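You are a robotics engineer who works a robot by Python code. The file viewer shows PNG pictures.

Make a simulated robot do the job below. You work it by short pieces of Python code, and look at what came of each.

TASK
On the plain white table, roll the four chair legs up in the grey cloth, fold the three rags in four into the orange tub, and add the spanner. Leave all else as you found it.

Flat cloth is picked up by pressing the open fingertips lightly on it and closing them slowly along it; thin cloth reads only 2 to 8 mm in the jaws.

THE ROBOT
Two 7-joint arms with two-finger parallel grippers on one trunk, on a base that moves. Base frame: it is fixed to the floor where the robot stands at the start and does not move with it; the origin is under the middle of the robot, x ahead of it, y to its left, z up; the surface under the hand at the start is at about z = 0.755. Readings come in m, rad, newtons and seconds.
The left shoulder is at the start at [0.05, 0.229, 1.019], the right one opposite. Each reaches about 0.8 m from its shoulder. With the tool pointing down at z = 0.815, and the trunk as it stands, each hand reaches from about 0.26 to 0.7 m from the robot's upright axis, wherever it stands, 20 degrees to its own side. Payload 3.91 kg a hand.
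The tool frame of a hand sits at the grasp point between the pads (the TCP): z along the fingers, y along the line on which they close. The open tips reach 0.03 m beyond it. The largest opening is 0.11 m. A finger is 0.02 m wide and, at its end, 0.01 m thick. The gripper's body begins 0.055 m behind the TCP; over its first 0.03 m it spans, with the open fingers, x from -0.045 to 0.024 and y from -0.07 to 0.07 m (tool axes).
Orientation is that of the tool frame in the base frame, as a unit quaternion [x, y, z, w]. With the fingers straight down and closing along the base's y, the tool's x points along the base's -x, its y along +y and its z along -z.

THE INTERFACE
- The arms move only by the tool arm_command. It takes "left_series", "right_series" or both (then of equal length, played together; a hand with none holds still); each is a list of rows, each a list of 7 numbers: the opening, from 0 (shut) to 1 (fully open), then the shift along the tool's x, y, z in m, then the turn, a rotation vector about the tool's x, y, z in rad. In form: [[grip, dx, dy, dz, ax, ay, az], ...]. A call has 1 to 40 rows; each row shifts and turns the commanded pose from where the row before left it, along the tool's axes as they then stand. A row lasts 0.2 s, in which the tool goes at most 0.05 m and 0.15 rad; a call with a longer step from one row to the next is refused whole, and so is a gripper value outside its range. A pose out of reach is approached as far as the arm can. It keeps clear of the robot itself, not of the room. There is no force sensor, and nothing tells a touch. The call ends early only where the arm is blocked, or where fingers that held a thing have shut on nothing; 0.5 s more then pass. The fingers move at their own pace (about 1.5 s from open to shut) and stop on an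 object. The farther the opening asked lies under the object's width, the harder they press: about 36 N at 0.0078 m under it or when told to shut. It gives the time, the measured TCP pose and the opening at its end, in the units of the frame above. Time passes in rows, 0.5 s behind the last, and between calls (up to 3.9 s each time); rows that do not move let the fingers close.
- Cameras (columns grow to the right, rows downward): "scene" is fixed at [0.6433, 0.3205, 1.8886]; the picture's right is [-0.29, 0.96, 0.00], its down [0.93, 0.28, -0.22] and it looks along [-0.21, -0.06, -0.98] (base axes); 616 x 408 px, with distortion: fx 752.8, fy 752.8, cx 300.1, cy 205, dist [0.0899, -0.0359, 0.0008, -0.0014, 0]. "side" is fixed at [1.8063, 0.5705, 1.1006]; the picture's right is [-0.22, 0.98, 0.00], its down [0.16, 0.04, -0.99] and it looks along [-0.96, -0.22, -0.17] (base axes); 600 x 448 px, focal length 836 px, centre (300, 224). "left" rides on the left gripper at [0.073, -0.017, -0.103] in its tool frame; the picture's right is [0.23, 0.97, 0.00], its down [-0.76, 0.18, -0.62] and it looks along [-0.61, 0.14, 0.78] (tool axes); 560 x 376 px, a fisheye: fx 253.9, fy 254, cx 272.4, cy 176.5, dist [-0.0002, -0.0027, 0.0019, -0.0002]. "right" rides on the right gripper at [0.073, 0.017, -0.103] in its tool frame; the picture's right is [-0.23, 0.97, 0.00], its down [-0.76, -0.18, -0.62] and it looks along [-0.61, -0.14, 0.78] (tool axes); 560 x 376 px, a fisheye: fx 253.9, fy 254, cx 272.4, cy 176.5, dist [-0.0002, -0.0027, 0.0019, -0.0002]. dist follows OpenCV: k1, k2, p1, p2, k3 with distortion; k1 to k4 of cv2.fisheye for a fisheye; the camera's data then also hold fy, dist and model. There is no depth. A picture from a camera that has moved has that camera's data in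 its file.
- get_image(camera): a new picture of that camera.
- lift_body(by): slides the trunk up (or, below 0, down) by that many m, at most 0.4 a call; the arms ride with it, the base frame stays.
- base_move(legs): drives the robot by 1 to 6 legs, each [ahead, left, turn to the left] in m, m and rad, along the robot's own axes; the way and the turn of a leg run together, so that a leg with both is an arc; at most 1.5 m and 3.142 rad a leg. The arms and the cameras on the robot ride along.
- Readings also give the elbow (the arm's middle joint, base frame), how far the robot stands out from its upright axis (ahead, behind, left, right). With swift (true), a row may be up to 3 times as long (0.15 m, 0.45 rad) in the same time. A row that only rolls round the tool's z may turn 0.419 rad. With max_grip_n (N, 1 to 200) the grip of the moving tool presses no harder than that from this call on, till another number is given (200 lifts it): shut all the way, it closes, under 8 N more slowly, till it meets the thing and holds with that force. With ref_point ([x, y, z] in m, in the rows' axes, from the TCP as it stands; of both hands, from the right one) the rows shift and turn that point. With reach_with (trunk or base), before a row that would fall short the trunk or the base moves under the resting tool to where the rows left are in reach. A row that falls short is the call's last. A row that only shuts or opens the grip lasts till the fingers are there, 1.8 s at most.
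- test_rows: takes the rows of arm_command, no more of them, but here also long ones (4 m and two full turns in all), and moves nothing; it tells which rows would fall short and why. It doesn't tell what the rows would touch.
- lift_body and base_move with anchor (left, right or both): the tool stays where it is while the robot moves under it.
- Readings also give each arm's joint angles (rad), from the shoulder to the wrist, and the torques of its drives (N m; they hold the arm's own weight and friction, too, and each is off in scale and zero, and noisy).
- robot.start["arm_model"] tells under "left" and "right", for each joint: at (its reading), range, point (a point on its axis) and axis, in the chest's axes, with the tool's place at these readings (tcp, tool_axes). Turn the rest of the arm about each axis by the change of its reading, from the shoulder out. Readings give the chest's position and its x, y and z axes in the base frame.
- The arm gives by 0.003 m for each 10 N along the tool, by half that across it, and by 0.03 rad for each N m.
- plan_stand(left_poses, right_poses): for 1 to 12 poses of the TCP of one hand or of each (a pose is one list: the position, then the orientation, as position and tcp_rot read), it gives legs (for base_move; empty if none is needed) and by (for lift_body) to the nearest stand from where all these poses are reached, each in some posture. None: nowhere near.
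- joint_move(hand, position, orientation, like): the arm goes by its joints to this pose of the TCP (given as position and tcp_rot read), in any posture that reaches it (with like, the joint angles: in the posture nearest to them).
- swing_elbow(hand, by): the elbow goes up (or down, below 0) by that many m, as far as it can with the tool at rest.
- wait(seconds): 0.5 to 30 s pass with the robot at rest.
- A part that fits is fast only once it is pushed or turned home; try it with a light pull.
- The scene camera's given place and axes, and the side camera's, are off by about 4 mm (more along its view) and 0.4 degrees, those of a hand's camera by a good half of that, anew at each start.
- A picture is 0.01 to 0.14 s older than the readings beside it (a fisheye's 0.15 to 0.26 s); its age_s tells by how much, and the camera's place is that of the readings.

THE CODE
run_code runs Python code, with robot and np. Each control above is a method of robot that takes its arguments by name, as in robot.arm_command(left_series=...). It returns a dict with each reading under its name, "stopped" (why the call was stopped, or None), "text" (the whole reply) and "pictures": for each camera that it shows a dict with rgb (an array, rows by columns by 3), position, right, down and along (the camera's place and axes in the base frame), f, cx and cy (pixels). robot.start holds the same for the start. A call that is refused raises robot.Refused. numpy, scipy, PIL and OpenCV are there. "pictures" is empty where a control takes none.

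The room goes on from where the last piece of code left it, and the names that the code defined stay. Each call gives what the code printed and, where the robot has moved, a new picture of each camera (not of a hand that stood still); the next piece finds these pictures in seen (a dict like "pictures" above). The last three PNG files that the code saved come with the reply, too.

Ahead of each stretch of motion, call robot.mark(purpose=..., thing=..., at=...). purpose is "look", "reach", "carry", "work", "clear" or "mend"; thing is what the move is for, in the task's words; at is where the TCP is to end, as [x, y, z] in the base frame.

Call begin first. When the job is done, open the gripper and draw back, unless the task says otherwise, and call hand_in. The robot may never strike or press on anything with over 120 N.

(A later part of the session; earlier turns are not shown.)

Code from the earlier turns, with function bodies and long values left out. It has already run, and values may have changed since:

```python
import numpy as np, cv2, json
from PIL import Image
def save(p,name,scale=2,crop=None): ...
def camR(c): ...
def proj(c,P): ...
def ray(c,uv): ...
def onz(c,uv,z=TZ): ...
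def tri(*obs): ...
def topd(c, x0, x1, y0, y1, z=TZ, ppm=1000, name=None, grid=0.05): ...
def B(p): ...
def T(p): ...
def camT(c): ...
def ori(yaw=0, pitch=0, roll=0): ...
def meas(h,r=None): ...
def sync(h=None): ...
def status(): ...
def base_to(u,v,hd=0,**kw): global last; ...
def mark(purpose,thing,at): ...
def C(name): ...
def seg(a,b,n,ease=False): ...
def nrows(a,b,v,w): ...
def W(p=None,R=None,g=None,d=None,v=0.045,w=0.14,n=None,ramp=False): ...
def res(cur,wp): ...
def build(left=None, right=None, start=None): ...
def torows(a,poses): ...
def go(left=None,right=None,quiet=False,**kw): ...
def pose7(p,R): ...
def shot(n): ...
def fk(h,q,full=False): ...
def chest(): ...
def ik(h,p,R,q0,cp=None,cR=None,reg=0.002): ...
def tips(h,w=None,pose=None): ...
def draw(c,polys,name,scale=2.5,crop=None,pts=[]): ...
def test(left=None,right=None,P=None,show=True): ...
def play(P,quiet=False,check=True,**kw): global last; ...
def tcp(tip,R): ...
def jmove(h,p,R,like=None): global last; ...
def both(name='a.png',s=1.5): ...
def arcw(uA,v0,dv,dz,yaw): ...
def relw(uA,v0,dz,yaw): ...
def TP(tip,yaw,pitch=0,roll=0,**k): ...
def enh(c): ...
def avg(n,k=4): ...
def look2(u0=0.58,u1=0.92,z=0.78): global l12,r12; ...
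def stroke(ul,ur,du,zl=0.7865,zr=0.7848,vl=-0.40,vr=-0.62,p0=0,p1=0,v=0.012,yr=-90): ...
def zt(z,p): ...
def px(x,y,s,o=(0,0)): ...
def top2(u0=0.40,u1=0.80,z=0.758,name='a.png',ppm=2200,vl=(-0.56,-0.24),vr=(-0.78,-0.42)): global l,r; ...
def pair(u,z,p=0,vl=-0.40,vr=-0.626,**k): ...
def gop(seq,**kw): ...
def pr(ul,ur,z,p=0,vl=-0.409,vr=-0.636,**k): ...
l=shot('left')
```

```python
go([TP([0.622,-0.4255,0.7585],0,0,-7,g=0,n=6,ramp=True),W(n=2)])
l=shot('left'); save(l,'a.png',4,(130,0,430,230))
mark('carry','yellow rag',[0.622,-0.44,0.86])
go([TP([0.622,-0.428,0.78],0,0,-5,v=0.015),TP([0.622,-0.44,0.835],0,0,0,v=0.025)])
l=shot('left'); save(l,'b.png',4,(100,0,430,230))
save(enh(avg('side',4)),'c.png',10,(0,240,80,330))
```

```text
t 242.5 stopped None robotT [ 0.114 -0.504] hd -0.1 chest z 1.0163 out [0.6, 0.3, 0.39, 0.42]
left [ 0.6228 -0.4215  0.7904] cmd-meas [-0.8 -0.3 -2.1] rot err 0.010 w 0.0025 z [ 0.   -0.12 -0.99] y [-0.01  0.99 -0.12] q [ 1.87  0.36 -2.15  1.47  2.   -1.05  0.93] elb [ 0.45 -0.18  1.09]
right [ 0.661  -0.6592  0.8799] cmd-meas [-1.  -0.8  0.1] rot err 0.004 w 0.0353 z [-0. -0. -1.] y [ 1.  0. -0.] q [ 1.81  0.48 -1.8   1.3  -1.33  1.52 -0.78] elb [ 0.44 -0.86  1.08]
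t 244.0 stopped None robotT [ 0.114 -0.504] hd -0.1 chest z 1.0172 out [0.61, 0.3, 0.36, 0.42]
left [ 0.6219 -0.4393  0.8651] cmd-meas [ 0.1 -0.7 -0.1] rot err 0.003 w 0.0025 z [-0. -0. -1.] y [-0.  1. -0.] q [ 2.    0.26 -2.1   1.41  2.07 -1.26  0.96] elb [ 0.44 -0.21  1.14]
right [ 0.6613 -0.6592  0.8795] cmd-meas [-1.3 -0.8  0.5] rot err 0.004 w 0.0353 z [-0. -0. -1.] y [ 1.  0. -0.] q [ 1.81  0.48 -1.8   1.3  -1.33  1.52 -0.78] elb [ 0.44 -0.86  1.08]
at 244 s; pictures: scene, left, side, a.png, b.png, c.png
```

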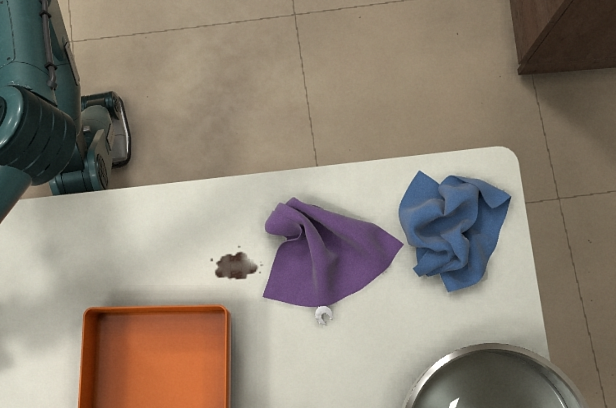

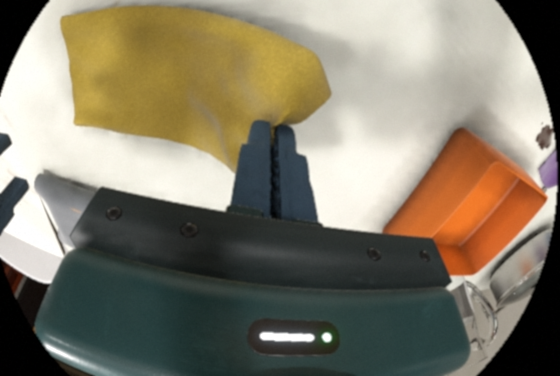

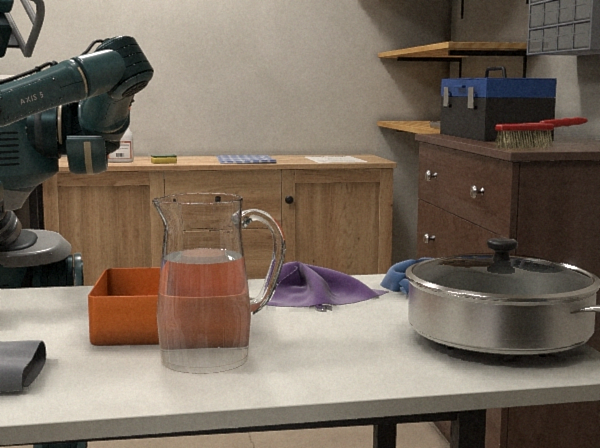

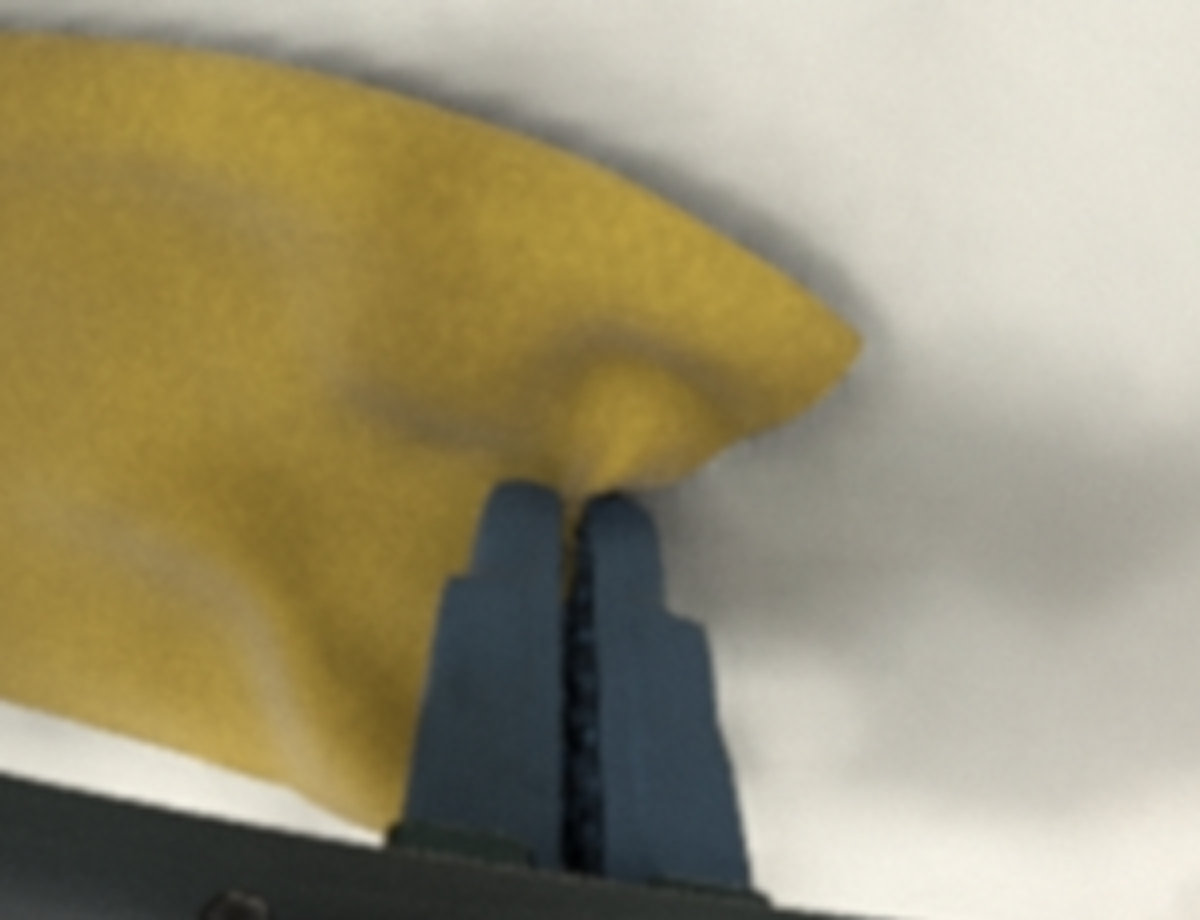

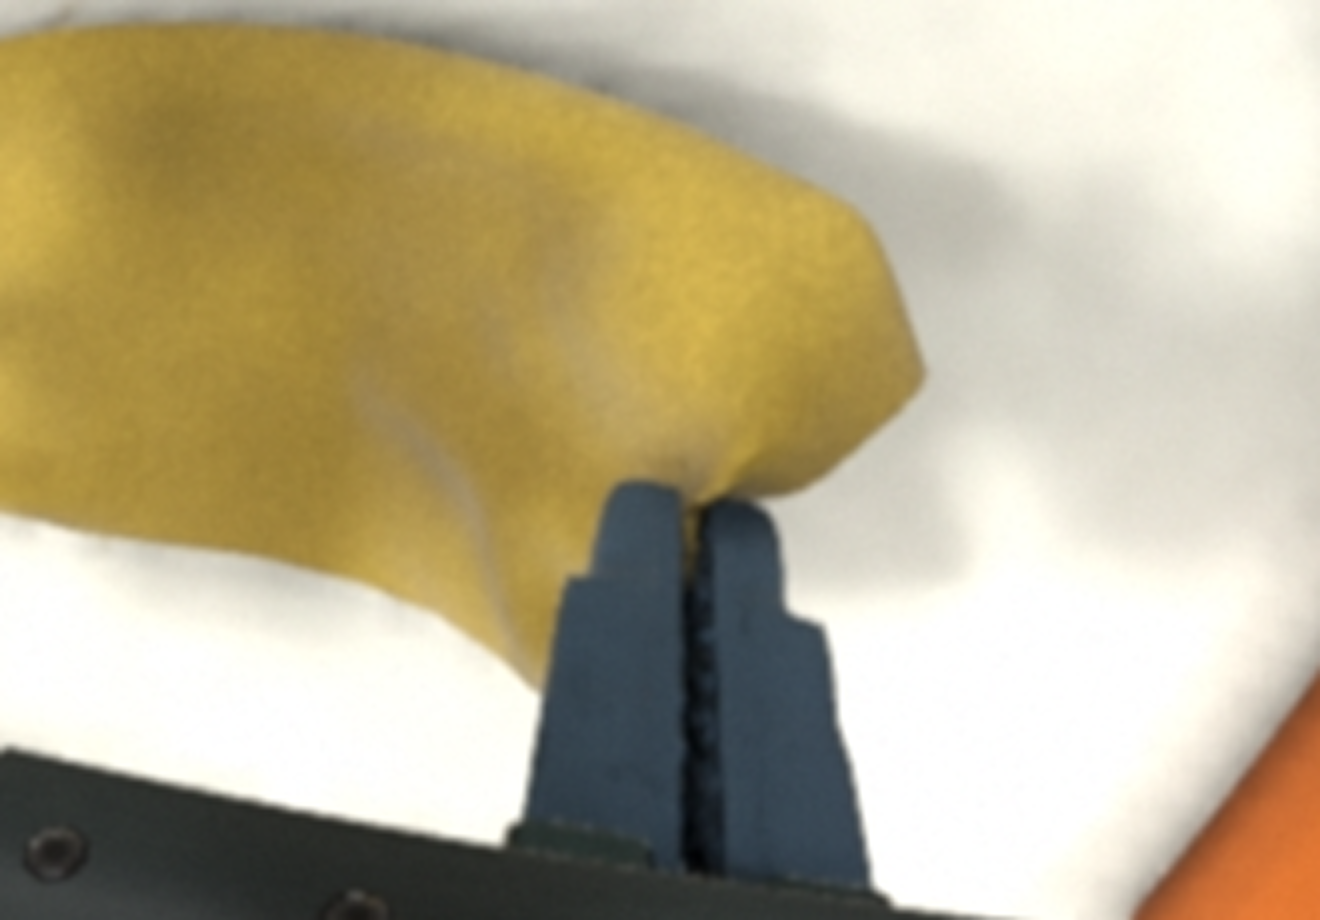

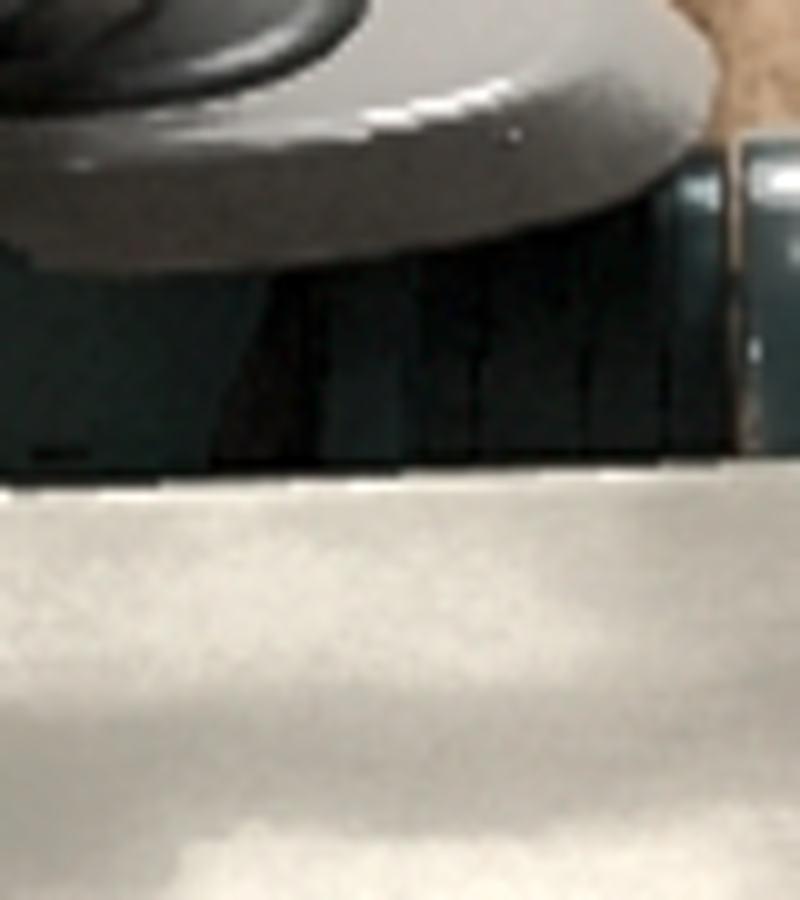

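```python
mark('carry','yellow rag',[0.68,-0.30,1.12])
go([TP([0.63,-0.44,0.93],0,3,v=0.035),TP([0.65,-0.41,1.04],0,6,v=0.035),TP([0.68,-0.30,1.09],0,10,v=0.03)])
sd=avg('side',2); save(enh(sd),'a.png',6,(0,70,130,300))
l=shot('left'); save(l,'b.png',3)
save(avg('scene',2),'c.png',4,(0,200,260,408))
```

```text
t 246.9 stopped None robotT [ 0.114 -0.504] hd -0.1 chest z 1.0174 out [0.61, 0.3, 0.4, 0.42]
left [ 0.6749 -0.2995  1.119 ] cmd-meas [-0.1 -0.5  0.5] rot err 0.001 w 0.0025 z [ 0.17 -0.   -0.98] y [ 0.  1. -0.] q [ 2.31  0.38 -2.02  0.94  2.12 -1.71  0.48] elb [ 0.39 -0.18  1.21]
right [ 0.6613 -0.6594  0.8798] cmd-meas [-1.3 -0.6  0.2] rot err 0.004 w 0.0353 z [-0. -0. -1.] y [ 1.  0. -0.] q [ 1.81  0.48 -1.8   1.3  -1.33  1.52 -0.78] elb [ 0.44 -0.86  1.08]
at 249 s; pictures: scene, left, side, a.png, b.png, c.png
```

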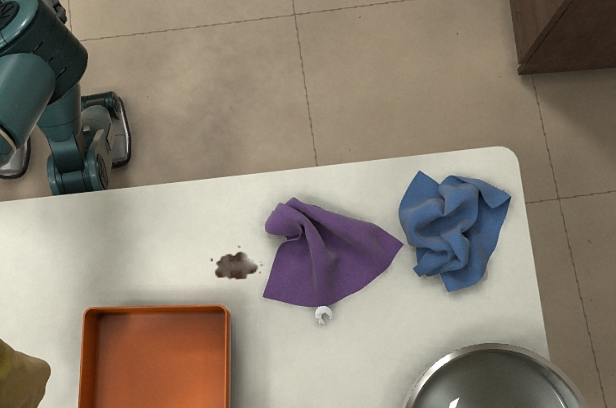

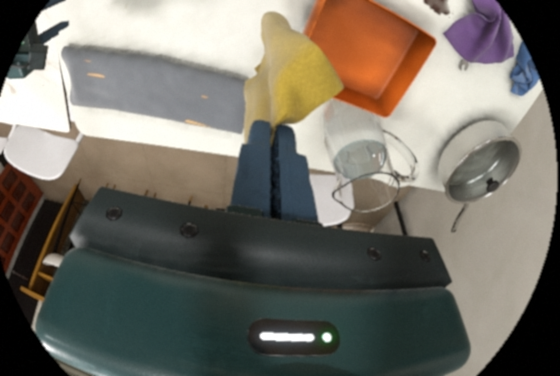

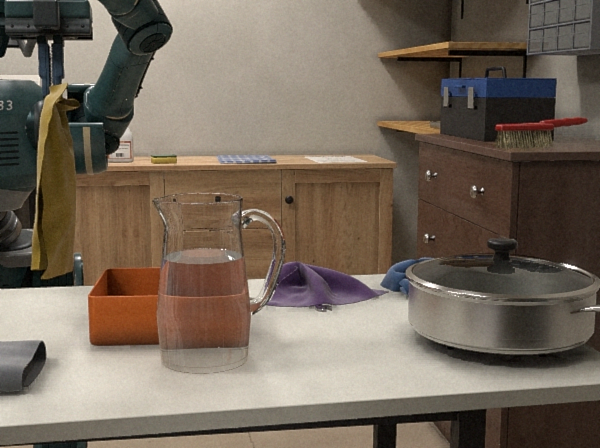

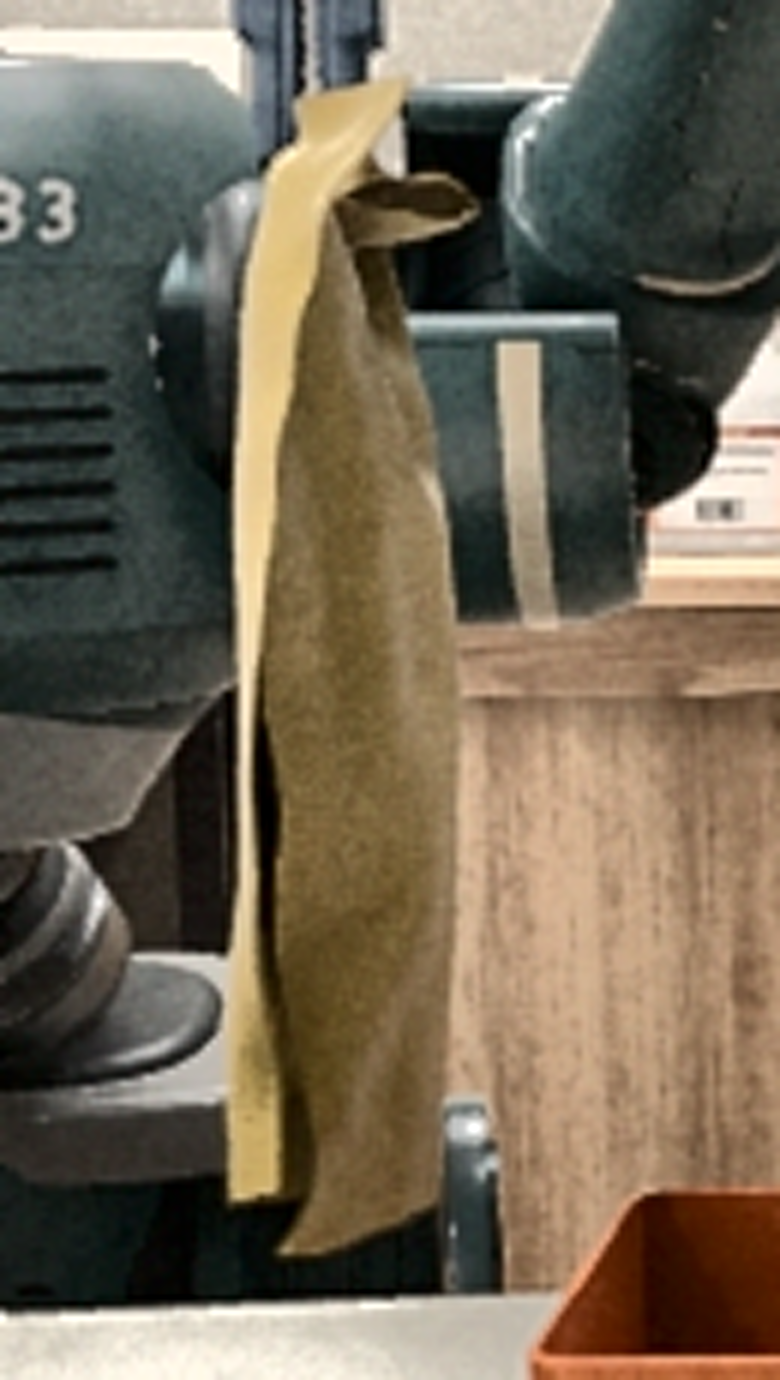

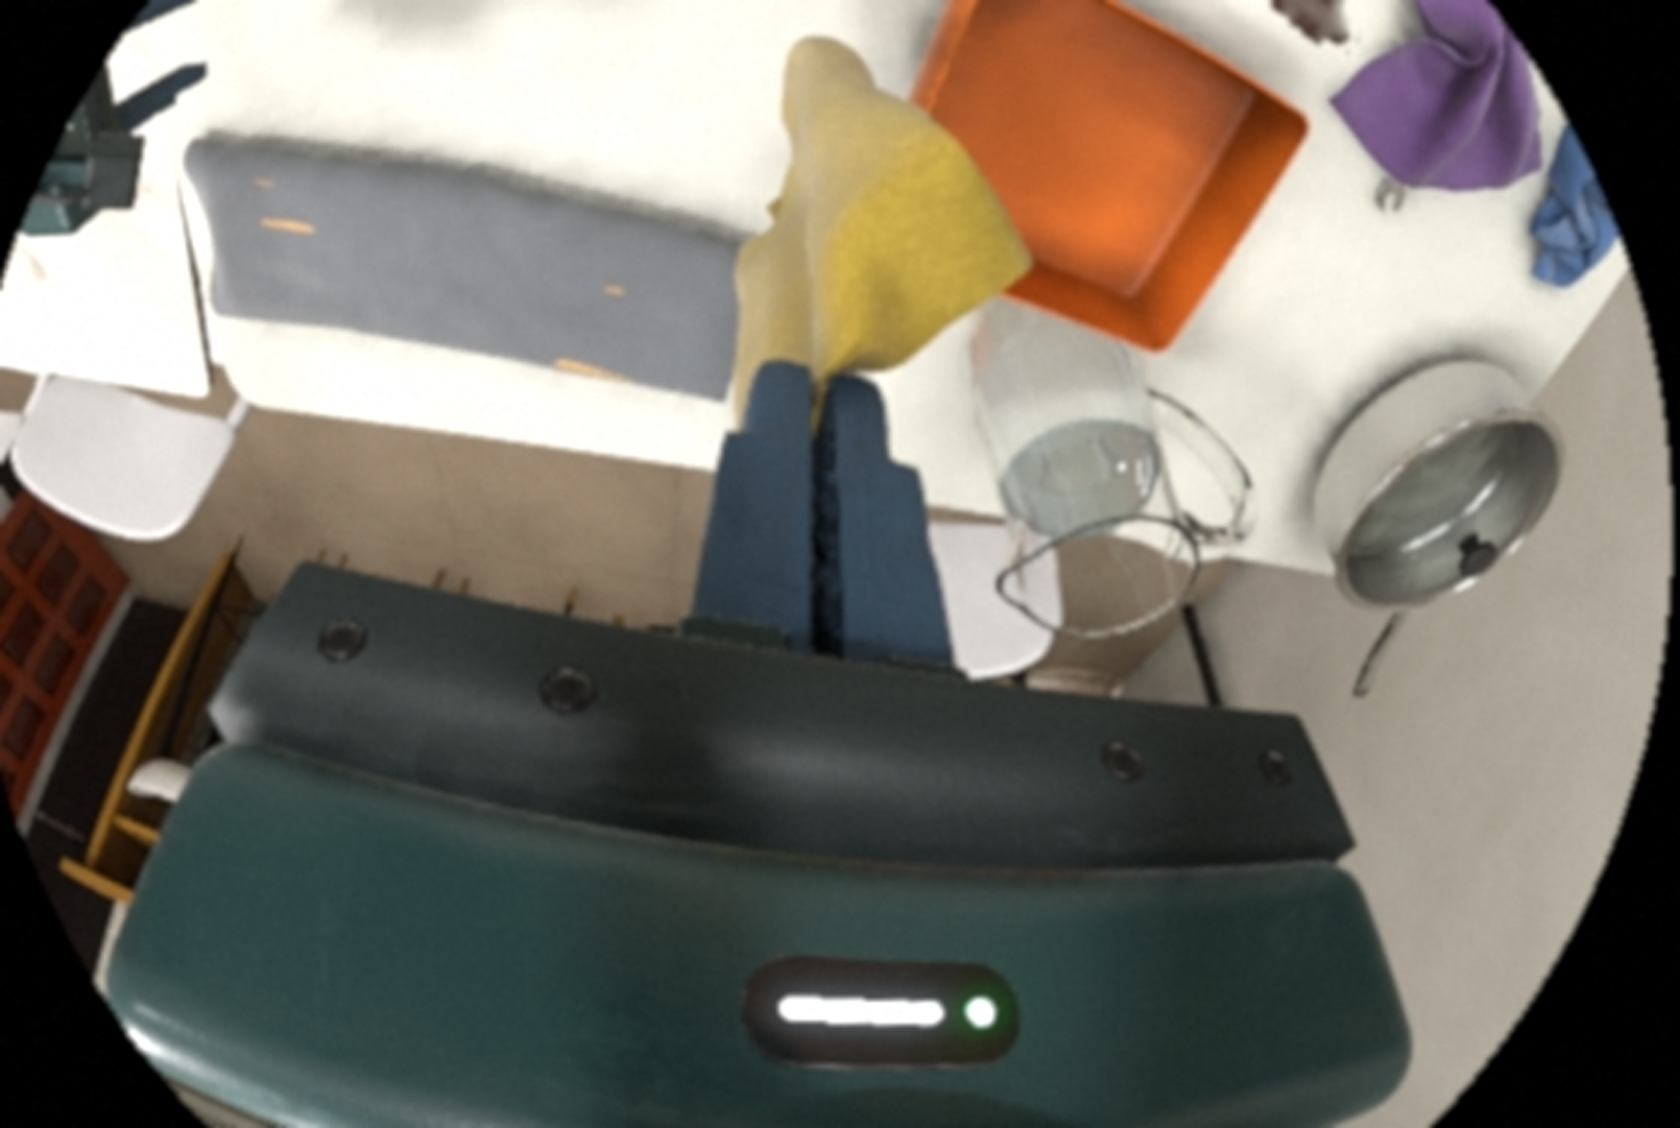

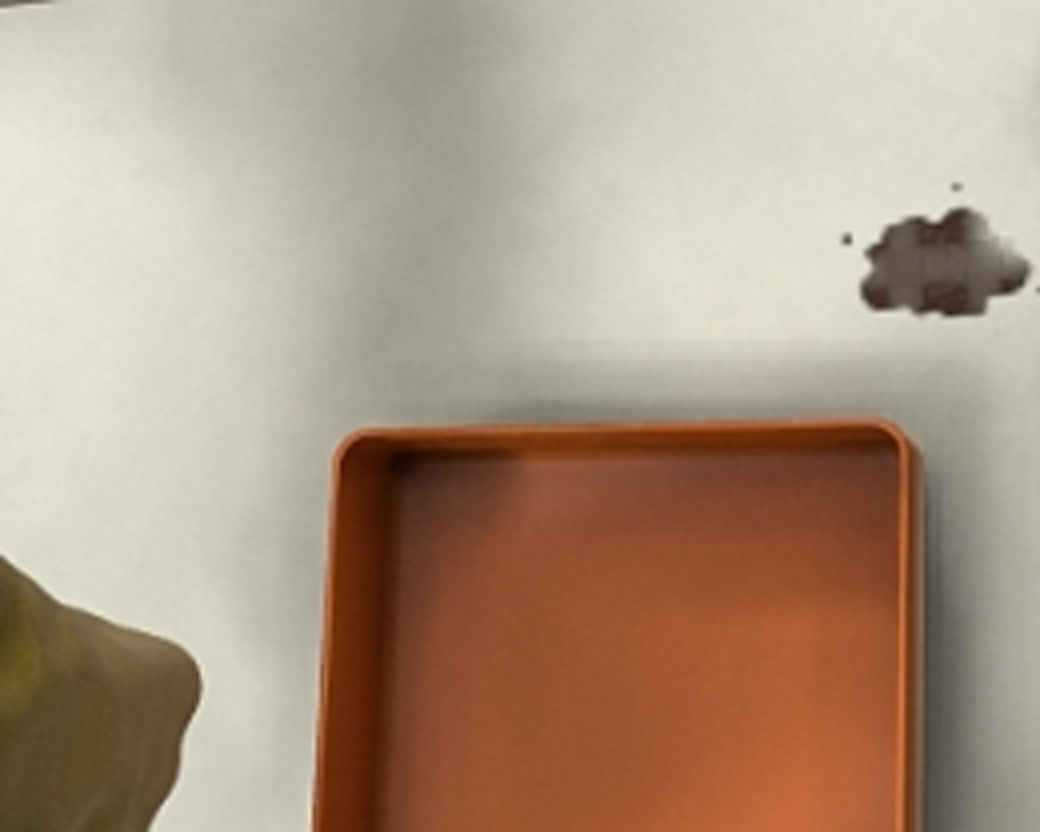

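```python
sc=avg('scene',4); sd=avg('side',4); l=avg('left',3)
print('rim NL',tri((sc,(229.5,305.5)),(l,px(1310,125,3))))
print('rim FL',onz(l,px(1162,355,3),0.83))
print('rim FR side',tri((sd,(89,295.5)),(l,px(1000,295,3))), onz(sd,(89,295.5),0.83), 'NR side',tri((sd,(106,268.5)),(sc,(83.5,307.5))))
a=topd(sc,0.55,0.86,-0.32,0.0,z=0.83,ppm=2500,grid=0.02); b=topd(l,0.55,0.86,-0.32,0.0,z=0.83,ppm=2500,grid=0.02)
Image.fromarray(np.hstack([a,b])).save('a.png')
a=topd(sc,0.55,0.86,-0.32,0.0,z=0.76,ppm=2500,grid=0.02); b=topd(l,0.55,0.86,-0.32,0.0,z=0.76,ppm=2500,grid=0.02)
Image.fromarray(np.hstack([a,b])).save('b.png')
save(enh(sd),'c.png',6,(0,70,130,300))
for q,u in [((46,279),0.73),((38,270),0.73),((73,271),0.66),((51,95),0.68)]:
    d=ray(sd,q); t=(u-sd['position'][0])/d[0]; print(q,(sd['position']+t*d).round(3))
```

```text
rim NL (array([ 0.61287758, -0.04704617,  0.82016186]), [0.000561565465926788, 0.0005638876537882574])
rim FL [ 0.7831403  -0.06588208  0.83      ]
rim FR side (array([ 0.77342315, -0.22500861,  0.83495701]), [0.04047866573823837, 0.04047801688514035]) [ 0.80361362 -0.26181368  0.83      ] NR side (array([ 0.5929551 , -0.2495537 ,  0.81892332]), [0.00023866585234192273, 0.00023239880426411224])
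(46, 279) [ 0.73  -0.323  0.837]
(38, 270) [ 0.73  -0.333  0.85 ]
(73, 271) [ 0.66  -0.293  0.832]
(51, 95) [ 0.68  -0.31   1.084]
at 249 s; pictures: a.png, b.png, c.png
```

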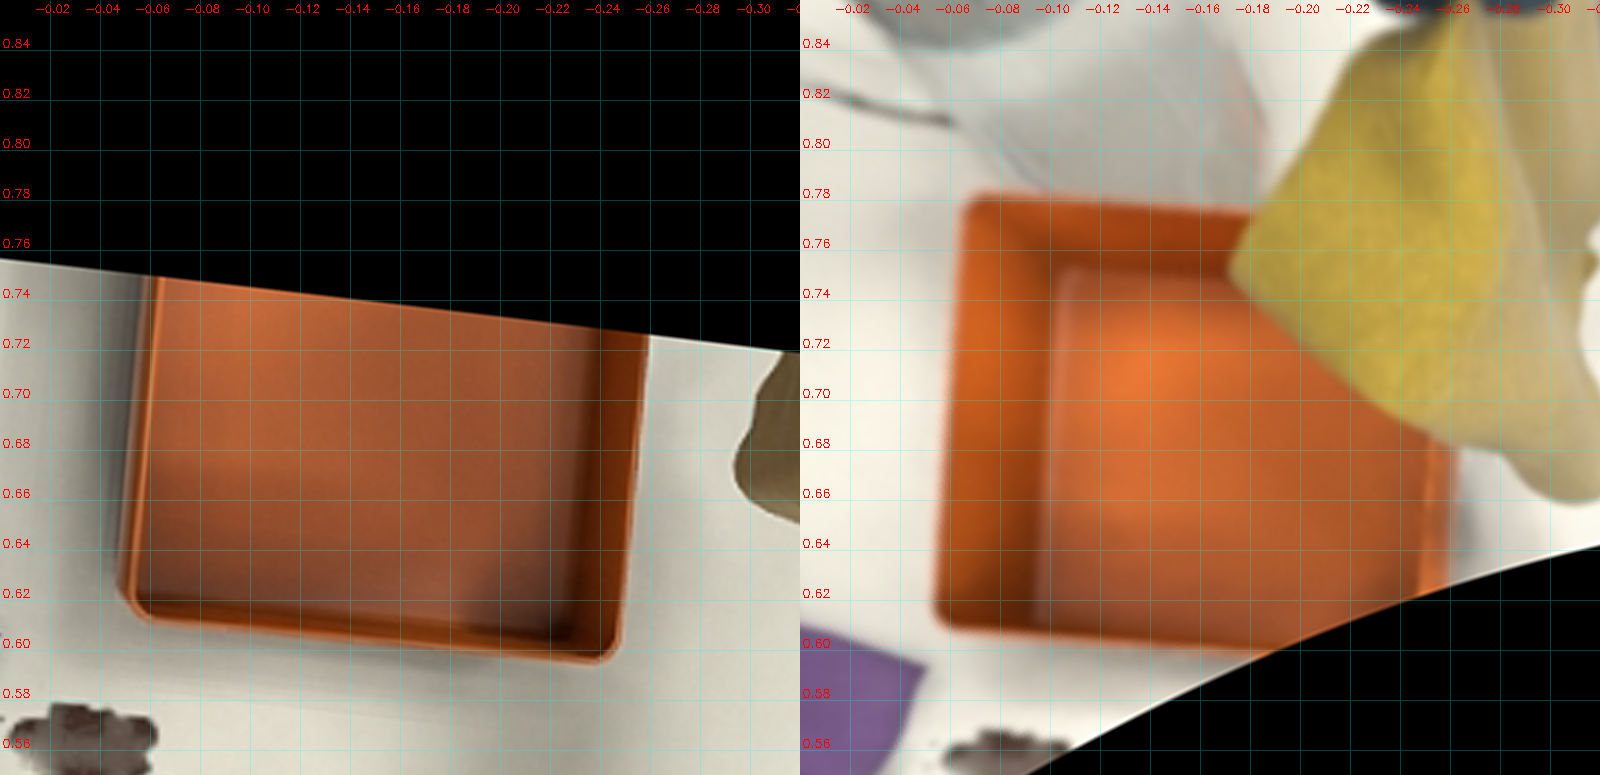

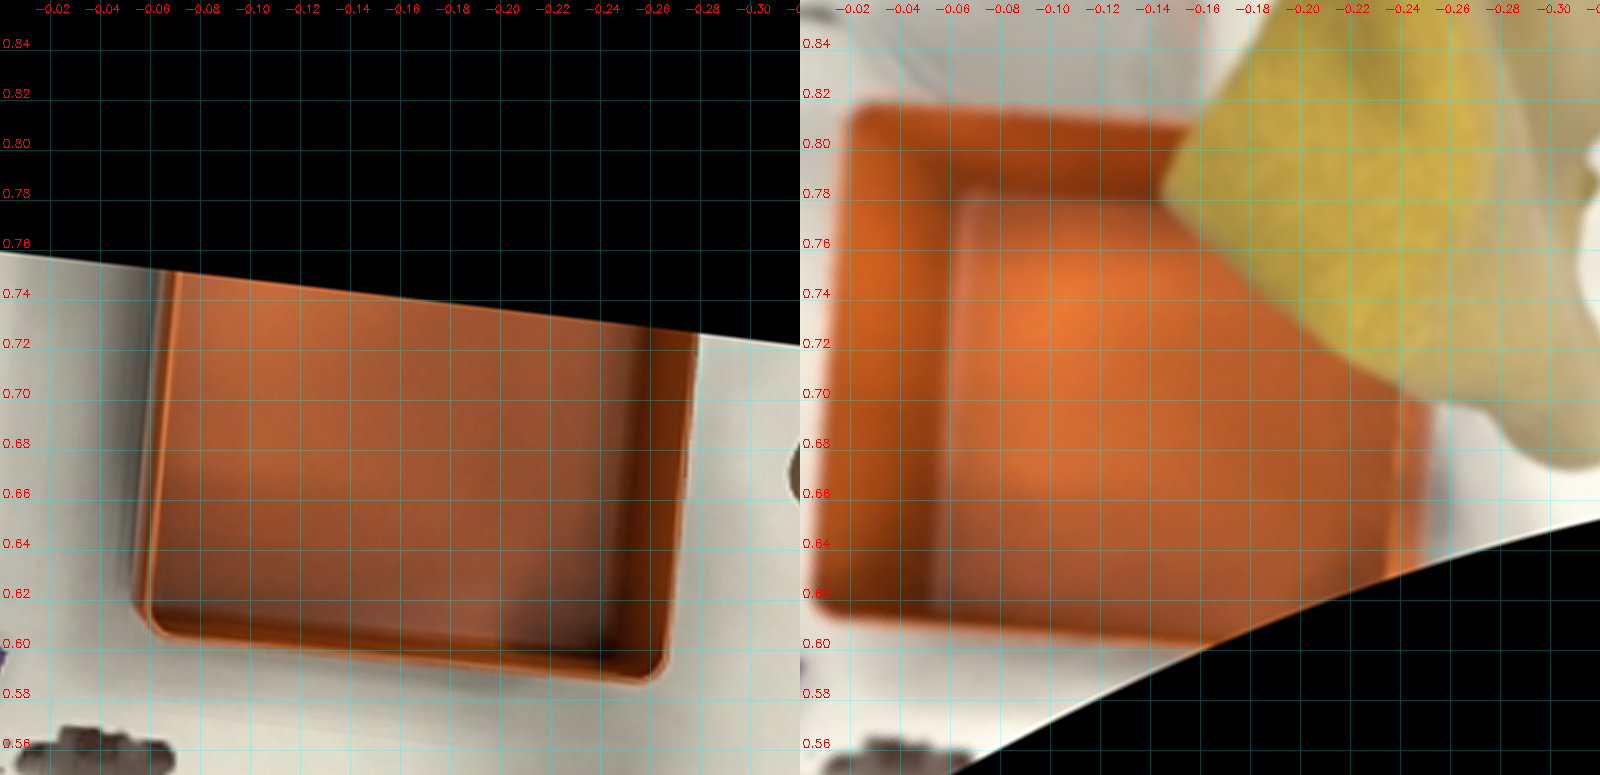

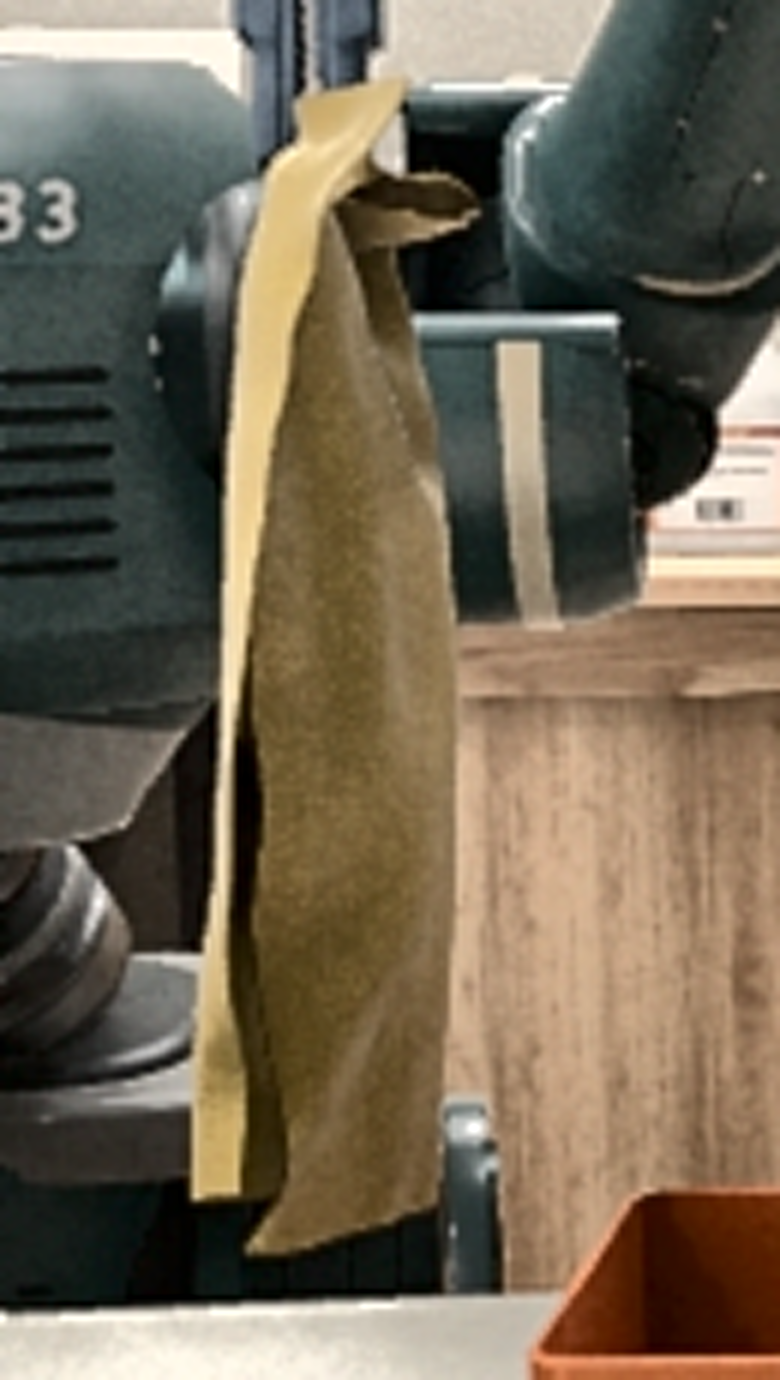

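```python
mark('carry','yellow rag',[0.70,-0.10,1.12])
base_to(0.132,-0.305); status()
sd=avg('side',2); save(enh(sd),'a.png',4,(60,70,280,360))
l=shot('left'); save(l,'b.png',3)
save(avg('scene',2),'c.png',4,(0,200,260,408))
```

```text
t 251.1 stopped None robotT [ 0.131 -0.314] hd 0.6 chest z 1.017 out [0.61, 0.3, 0.4, 0.42]
left [ 0.6903 -0.1022  1.1188] cmd-meas [0. 0. 0.] rot err 0.000 w 0.0025 z [ 0.17  0.   -0.99] y [-0.01  1.    0.  ] q [ 2.31  0.38 -2.02  0.95  2.12 -1.71  0.48] elb [0.4  0.02 1.21]
right [ 0.6809 -0.4623  0.8794] cmd-meas [0. 0. 0.] rot err 0.000 w 0.0353 z [-0. -0. -1.] y [ 1.    0.01 -0.  ] q [ 1.81  0.48 -1.8   1.3  -1.33  1.52 -0.78] elb [ 0.46 -0.66  1.08]
at 252 s; pictures: scene, right, left, side, a.png, b.png, c.png
```

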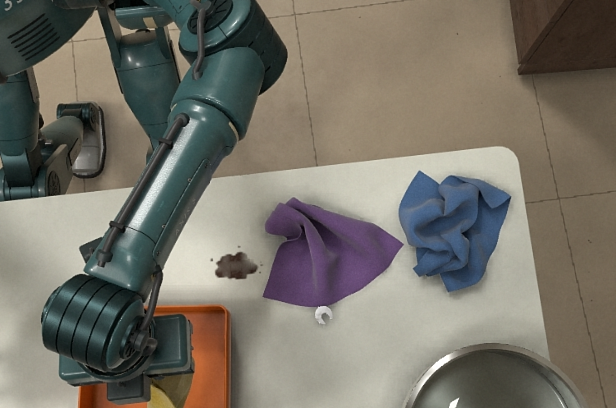

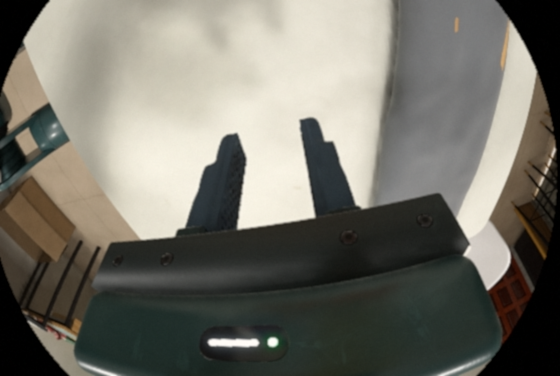

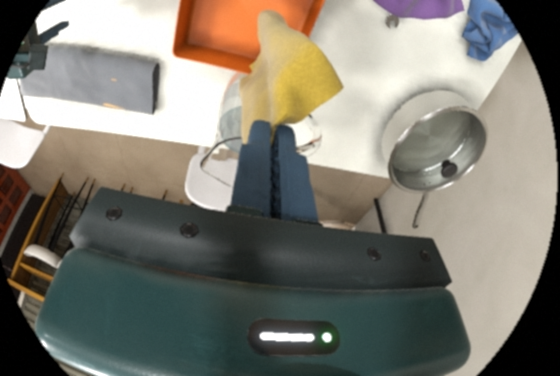

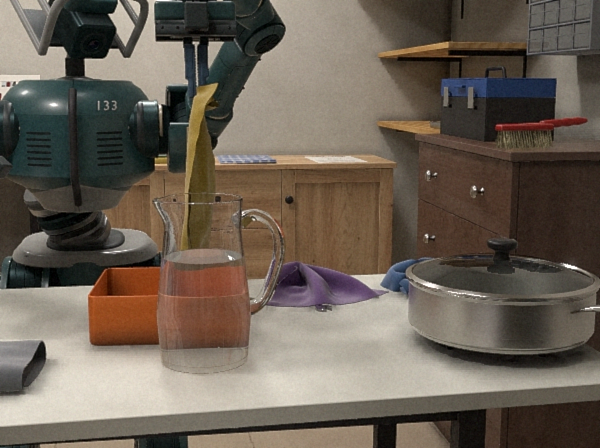

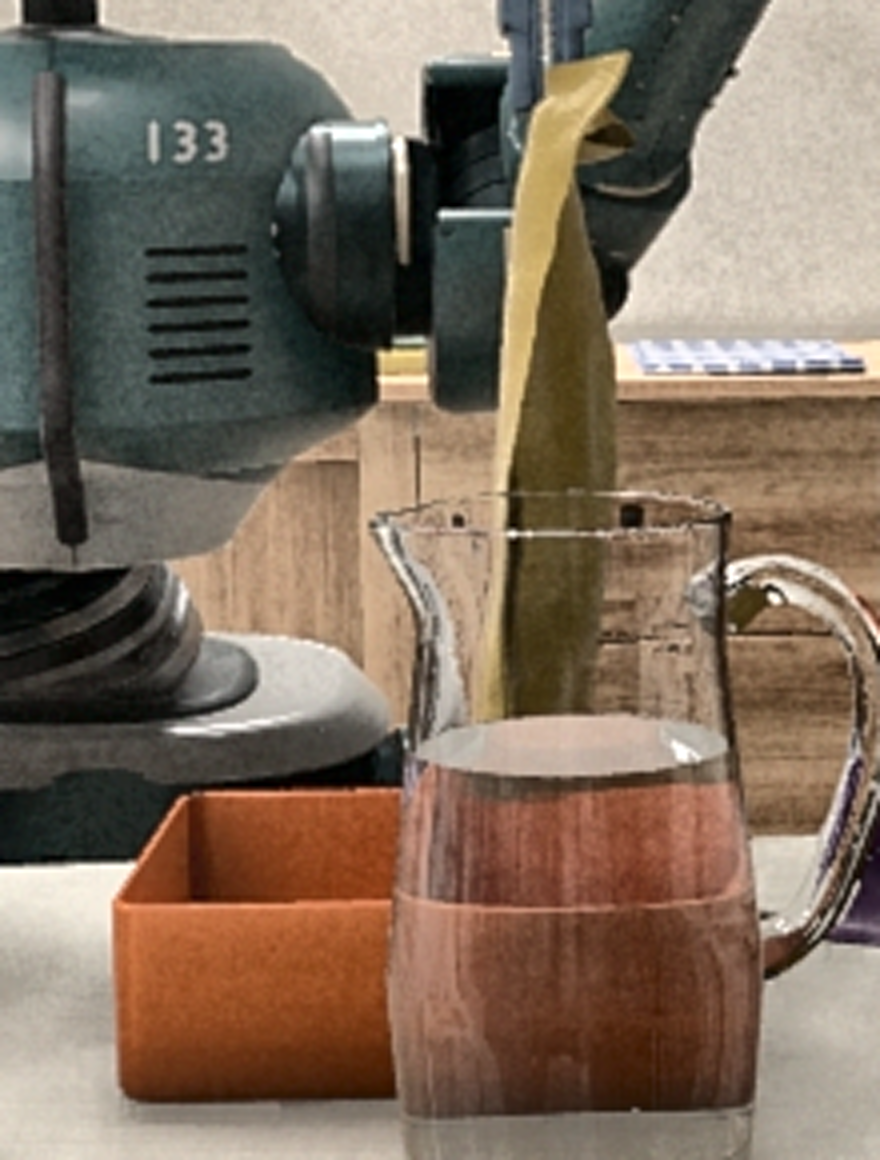

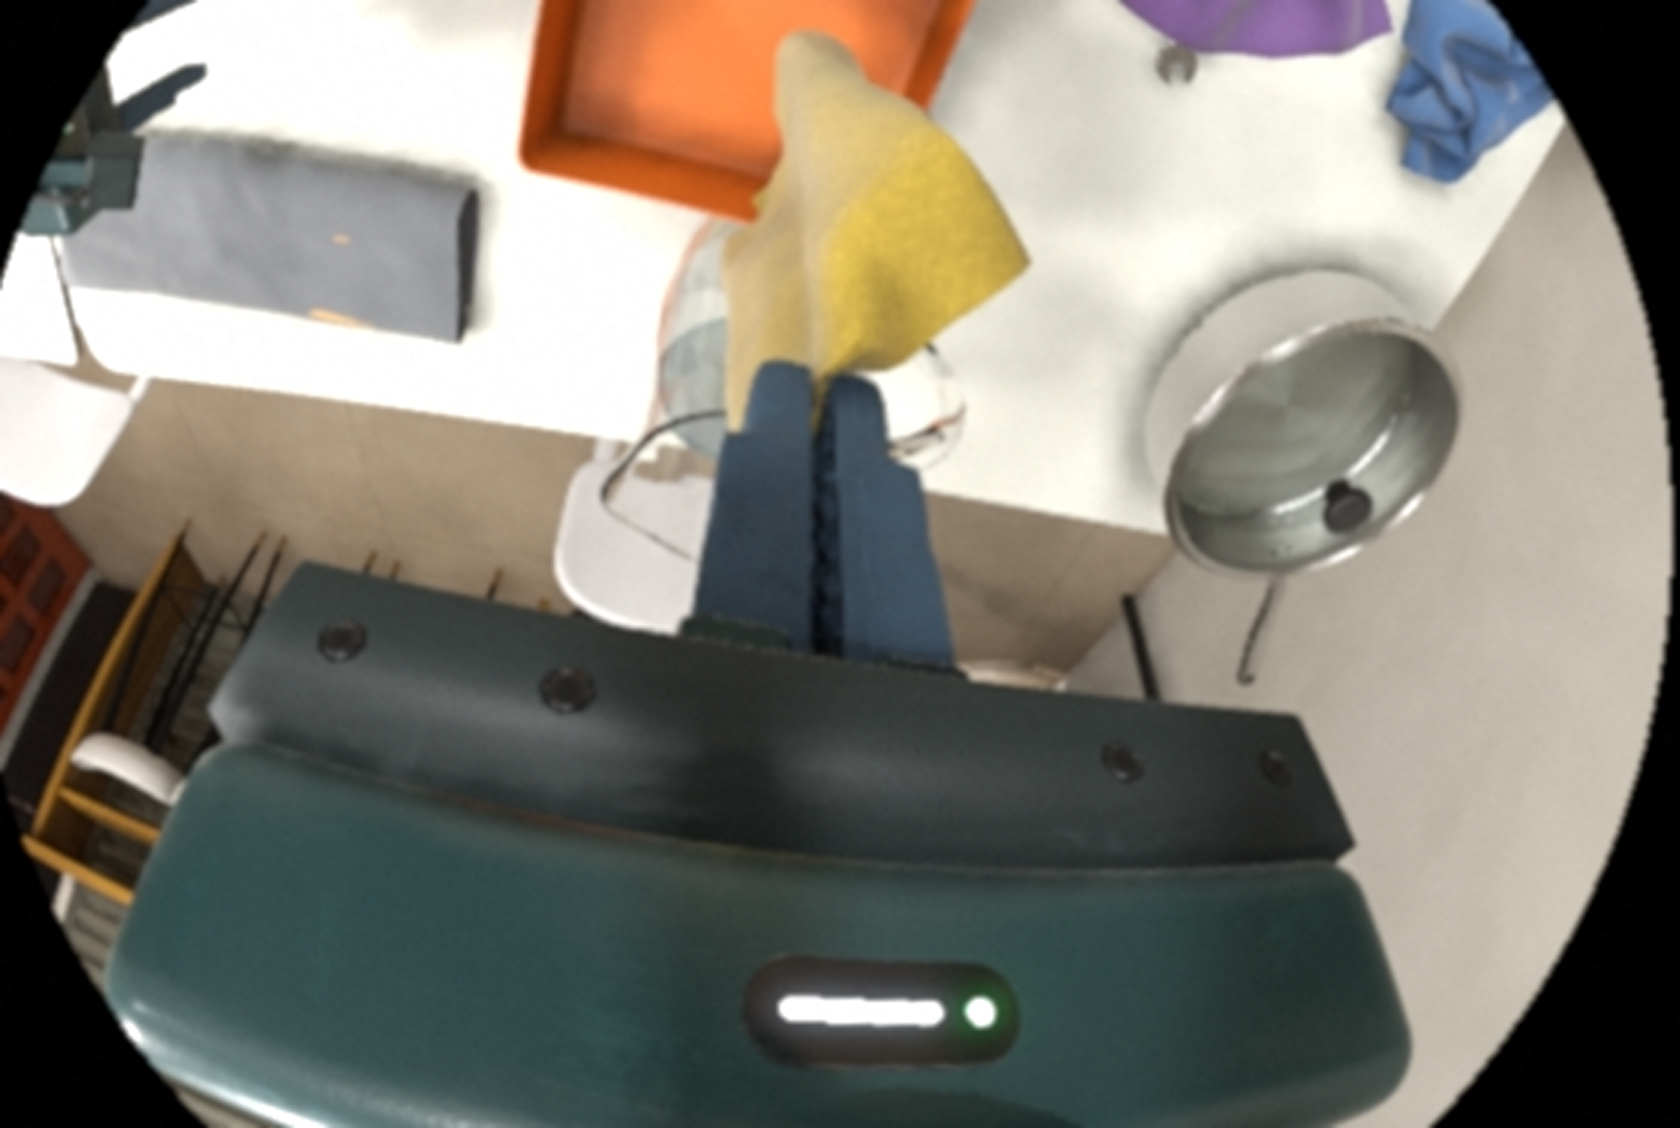

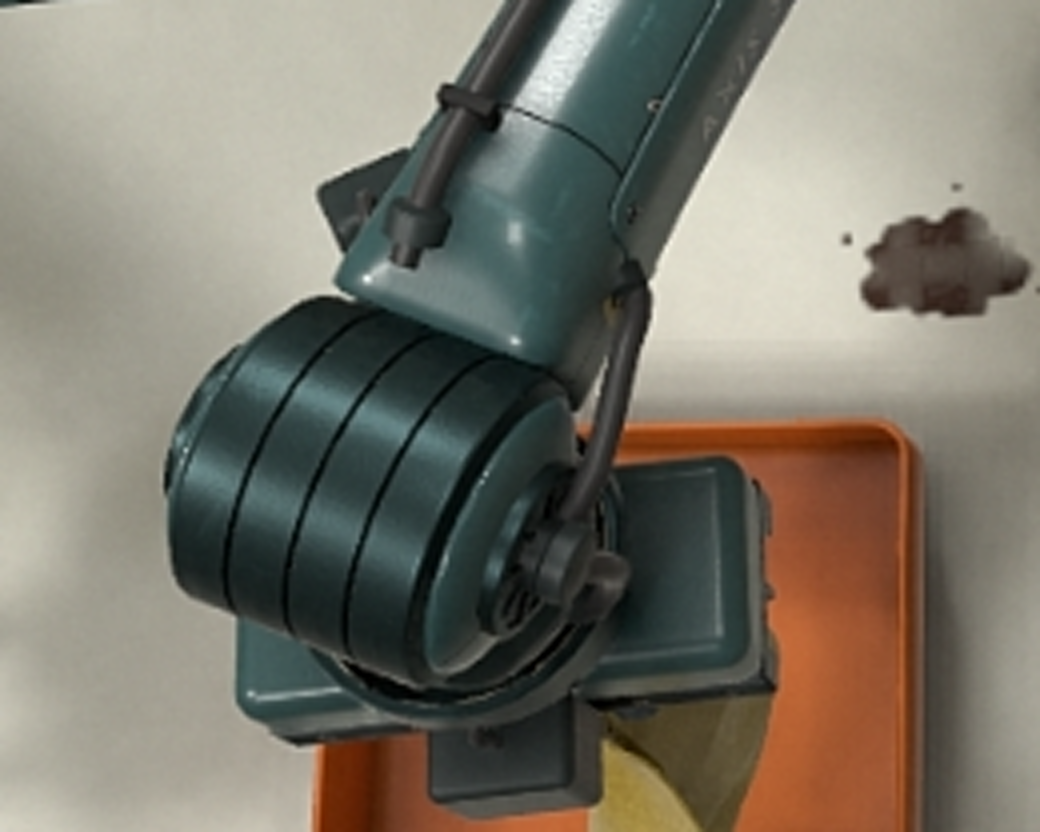

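```python
mark('work','yellow rag',[0.685,-0.245,0.90])
def tu(v,z,roll=0,p=0,du=0,**k): return TP([0.693+du+0.09*(v+0.155),v,z],-5,p,roll,**k)
go([tu(-0.10,1.075,p=1,v=0.012,w=0.06),tu(-0.08,1.035,v=0.018),tu(-0.09,1.016,v=0.014),tu(-0.13,0.99,v=0.025),tu(-0.19,0.94,4,v=0.025),tu(-0.245,0.875,10,v=0.025)])
l=shot('left'); save(l,'b.png',3)
save(avg('scene',2),'c.png',4,(0,200,260,408))
save(enh(avg('side',2)),'a.png',5,(40,170,260,360))
```

```text
Traceback (most recent call last):
  File "code104", line 3, in <module>
    go([tu(-0.10,1.075,p=1,v=0.012,w=0.06),tu(-0.08,1.035,v=0.018),tu(-0.09,1.016,v=0.014),tu(-0.13,0.99,v=0.025),tu(-0.19,0.94,4,v=0.025),tu(-0.245,0.875,10,v=0.025)])
        ~~^^^^^^^^^^^^^^^^^^^^^^^^^^^^^^^^
TypeError: tu() got multiple values for argument 'v'
at 252 s; pictures: none, as the robot has not moved
```

```python
def tu(vv,z,roll=0,p=0,du=0,**k): return TP([0.693+du+0.09*(vv+0.155),vv,z],-5,p,roll,**k)
go([tu(-0.10,1.075,p=1,v=0.012,w=0.06),tu(-0.08,1.035,v=0.018),tu(-0.09,1.016,v=0.014),tu(-0.13,0.99,v=0.025),tu(-0.19,0.94,4,v=0.025),tu(-0.245,0.875,10,v=0.025)])
l=shot('left'); save(l,'b.png',3)
save(avg('scene',2),'c.png',4,(0,200,260,408))
save(enh(avg('side',2)),'a.png',5,(40,170,260,360))
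```

```text
t 256.3 stopped None robotT [ 0.131 -0.313] hd 0.6 chest z 1.0168 out [0.61, 0.3, 0.3, 0.42]
left [ 0.6851 -0.2498  0.904 ] cmd-meas [-0.2 -0.4  0.5] rot err 0.007 w 0.0025 z [ 0.01  0.17 -0.99] y [0.09 0.98 0.17] q [ 1.98  0.06 -2.09  1.03  2.06 -1.52  0.73] elb [ 0.47 -0.08  1.13]
right [ 0.6809 -0.4616  0.8798] cmd-meas [ 0.  -0.7 -0.4] rot err 0.000 w 0.0353 z [-0. -0. -1.] y [ 1.    0.01 -0.  ] q [ 1.81  0.48 -1.8   1.3  -1.33  1.52 -0.78] elb [ 0.46 -0.66  1.08]
at 257 s; pictures: scene, left, side, b.png, c.png, a.png
```

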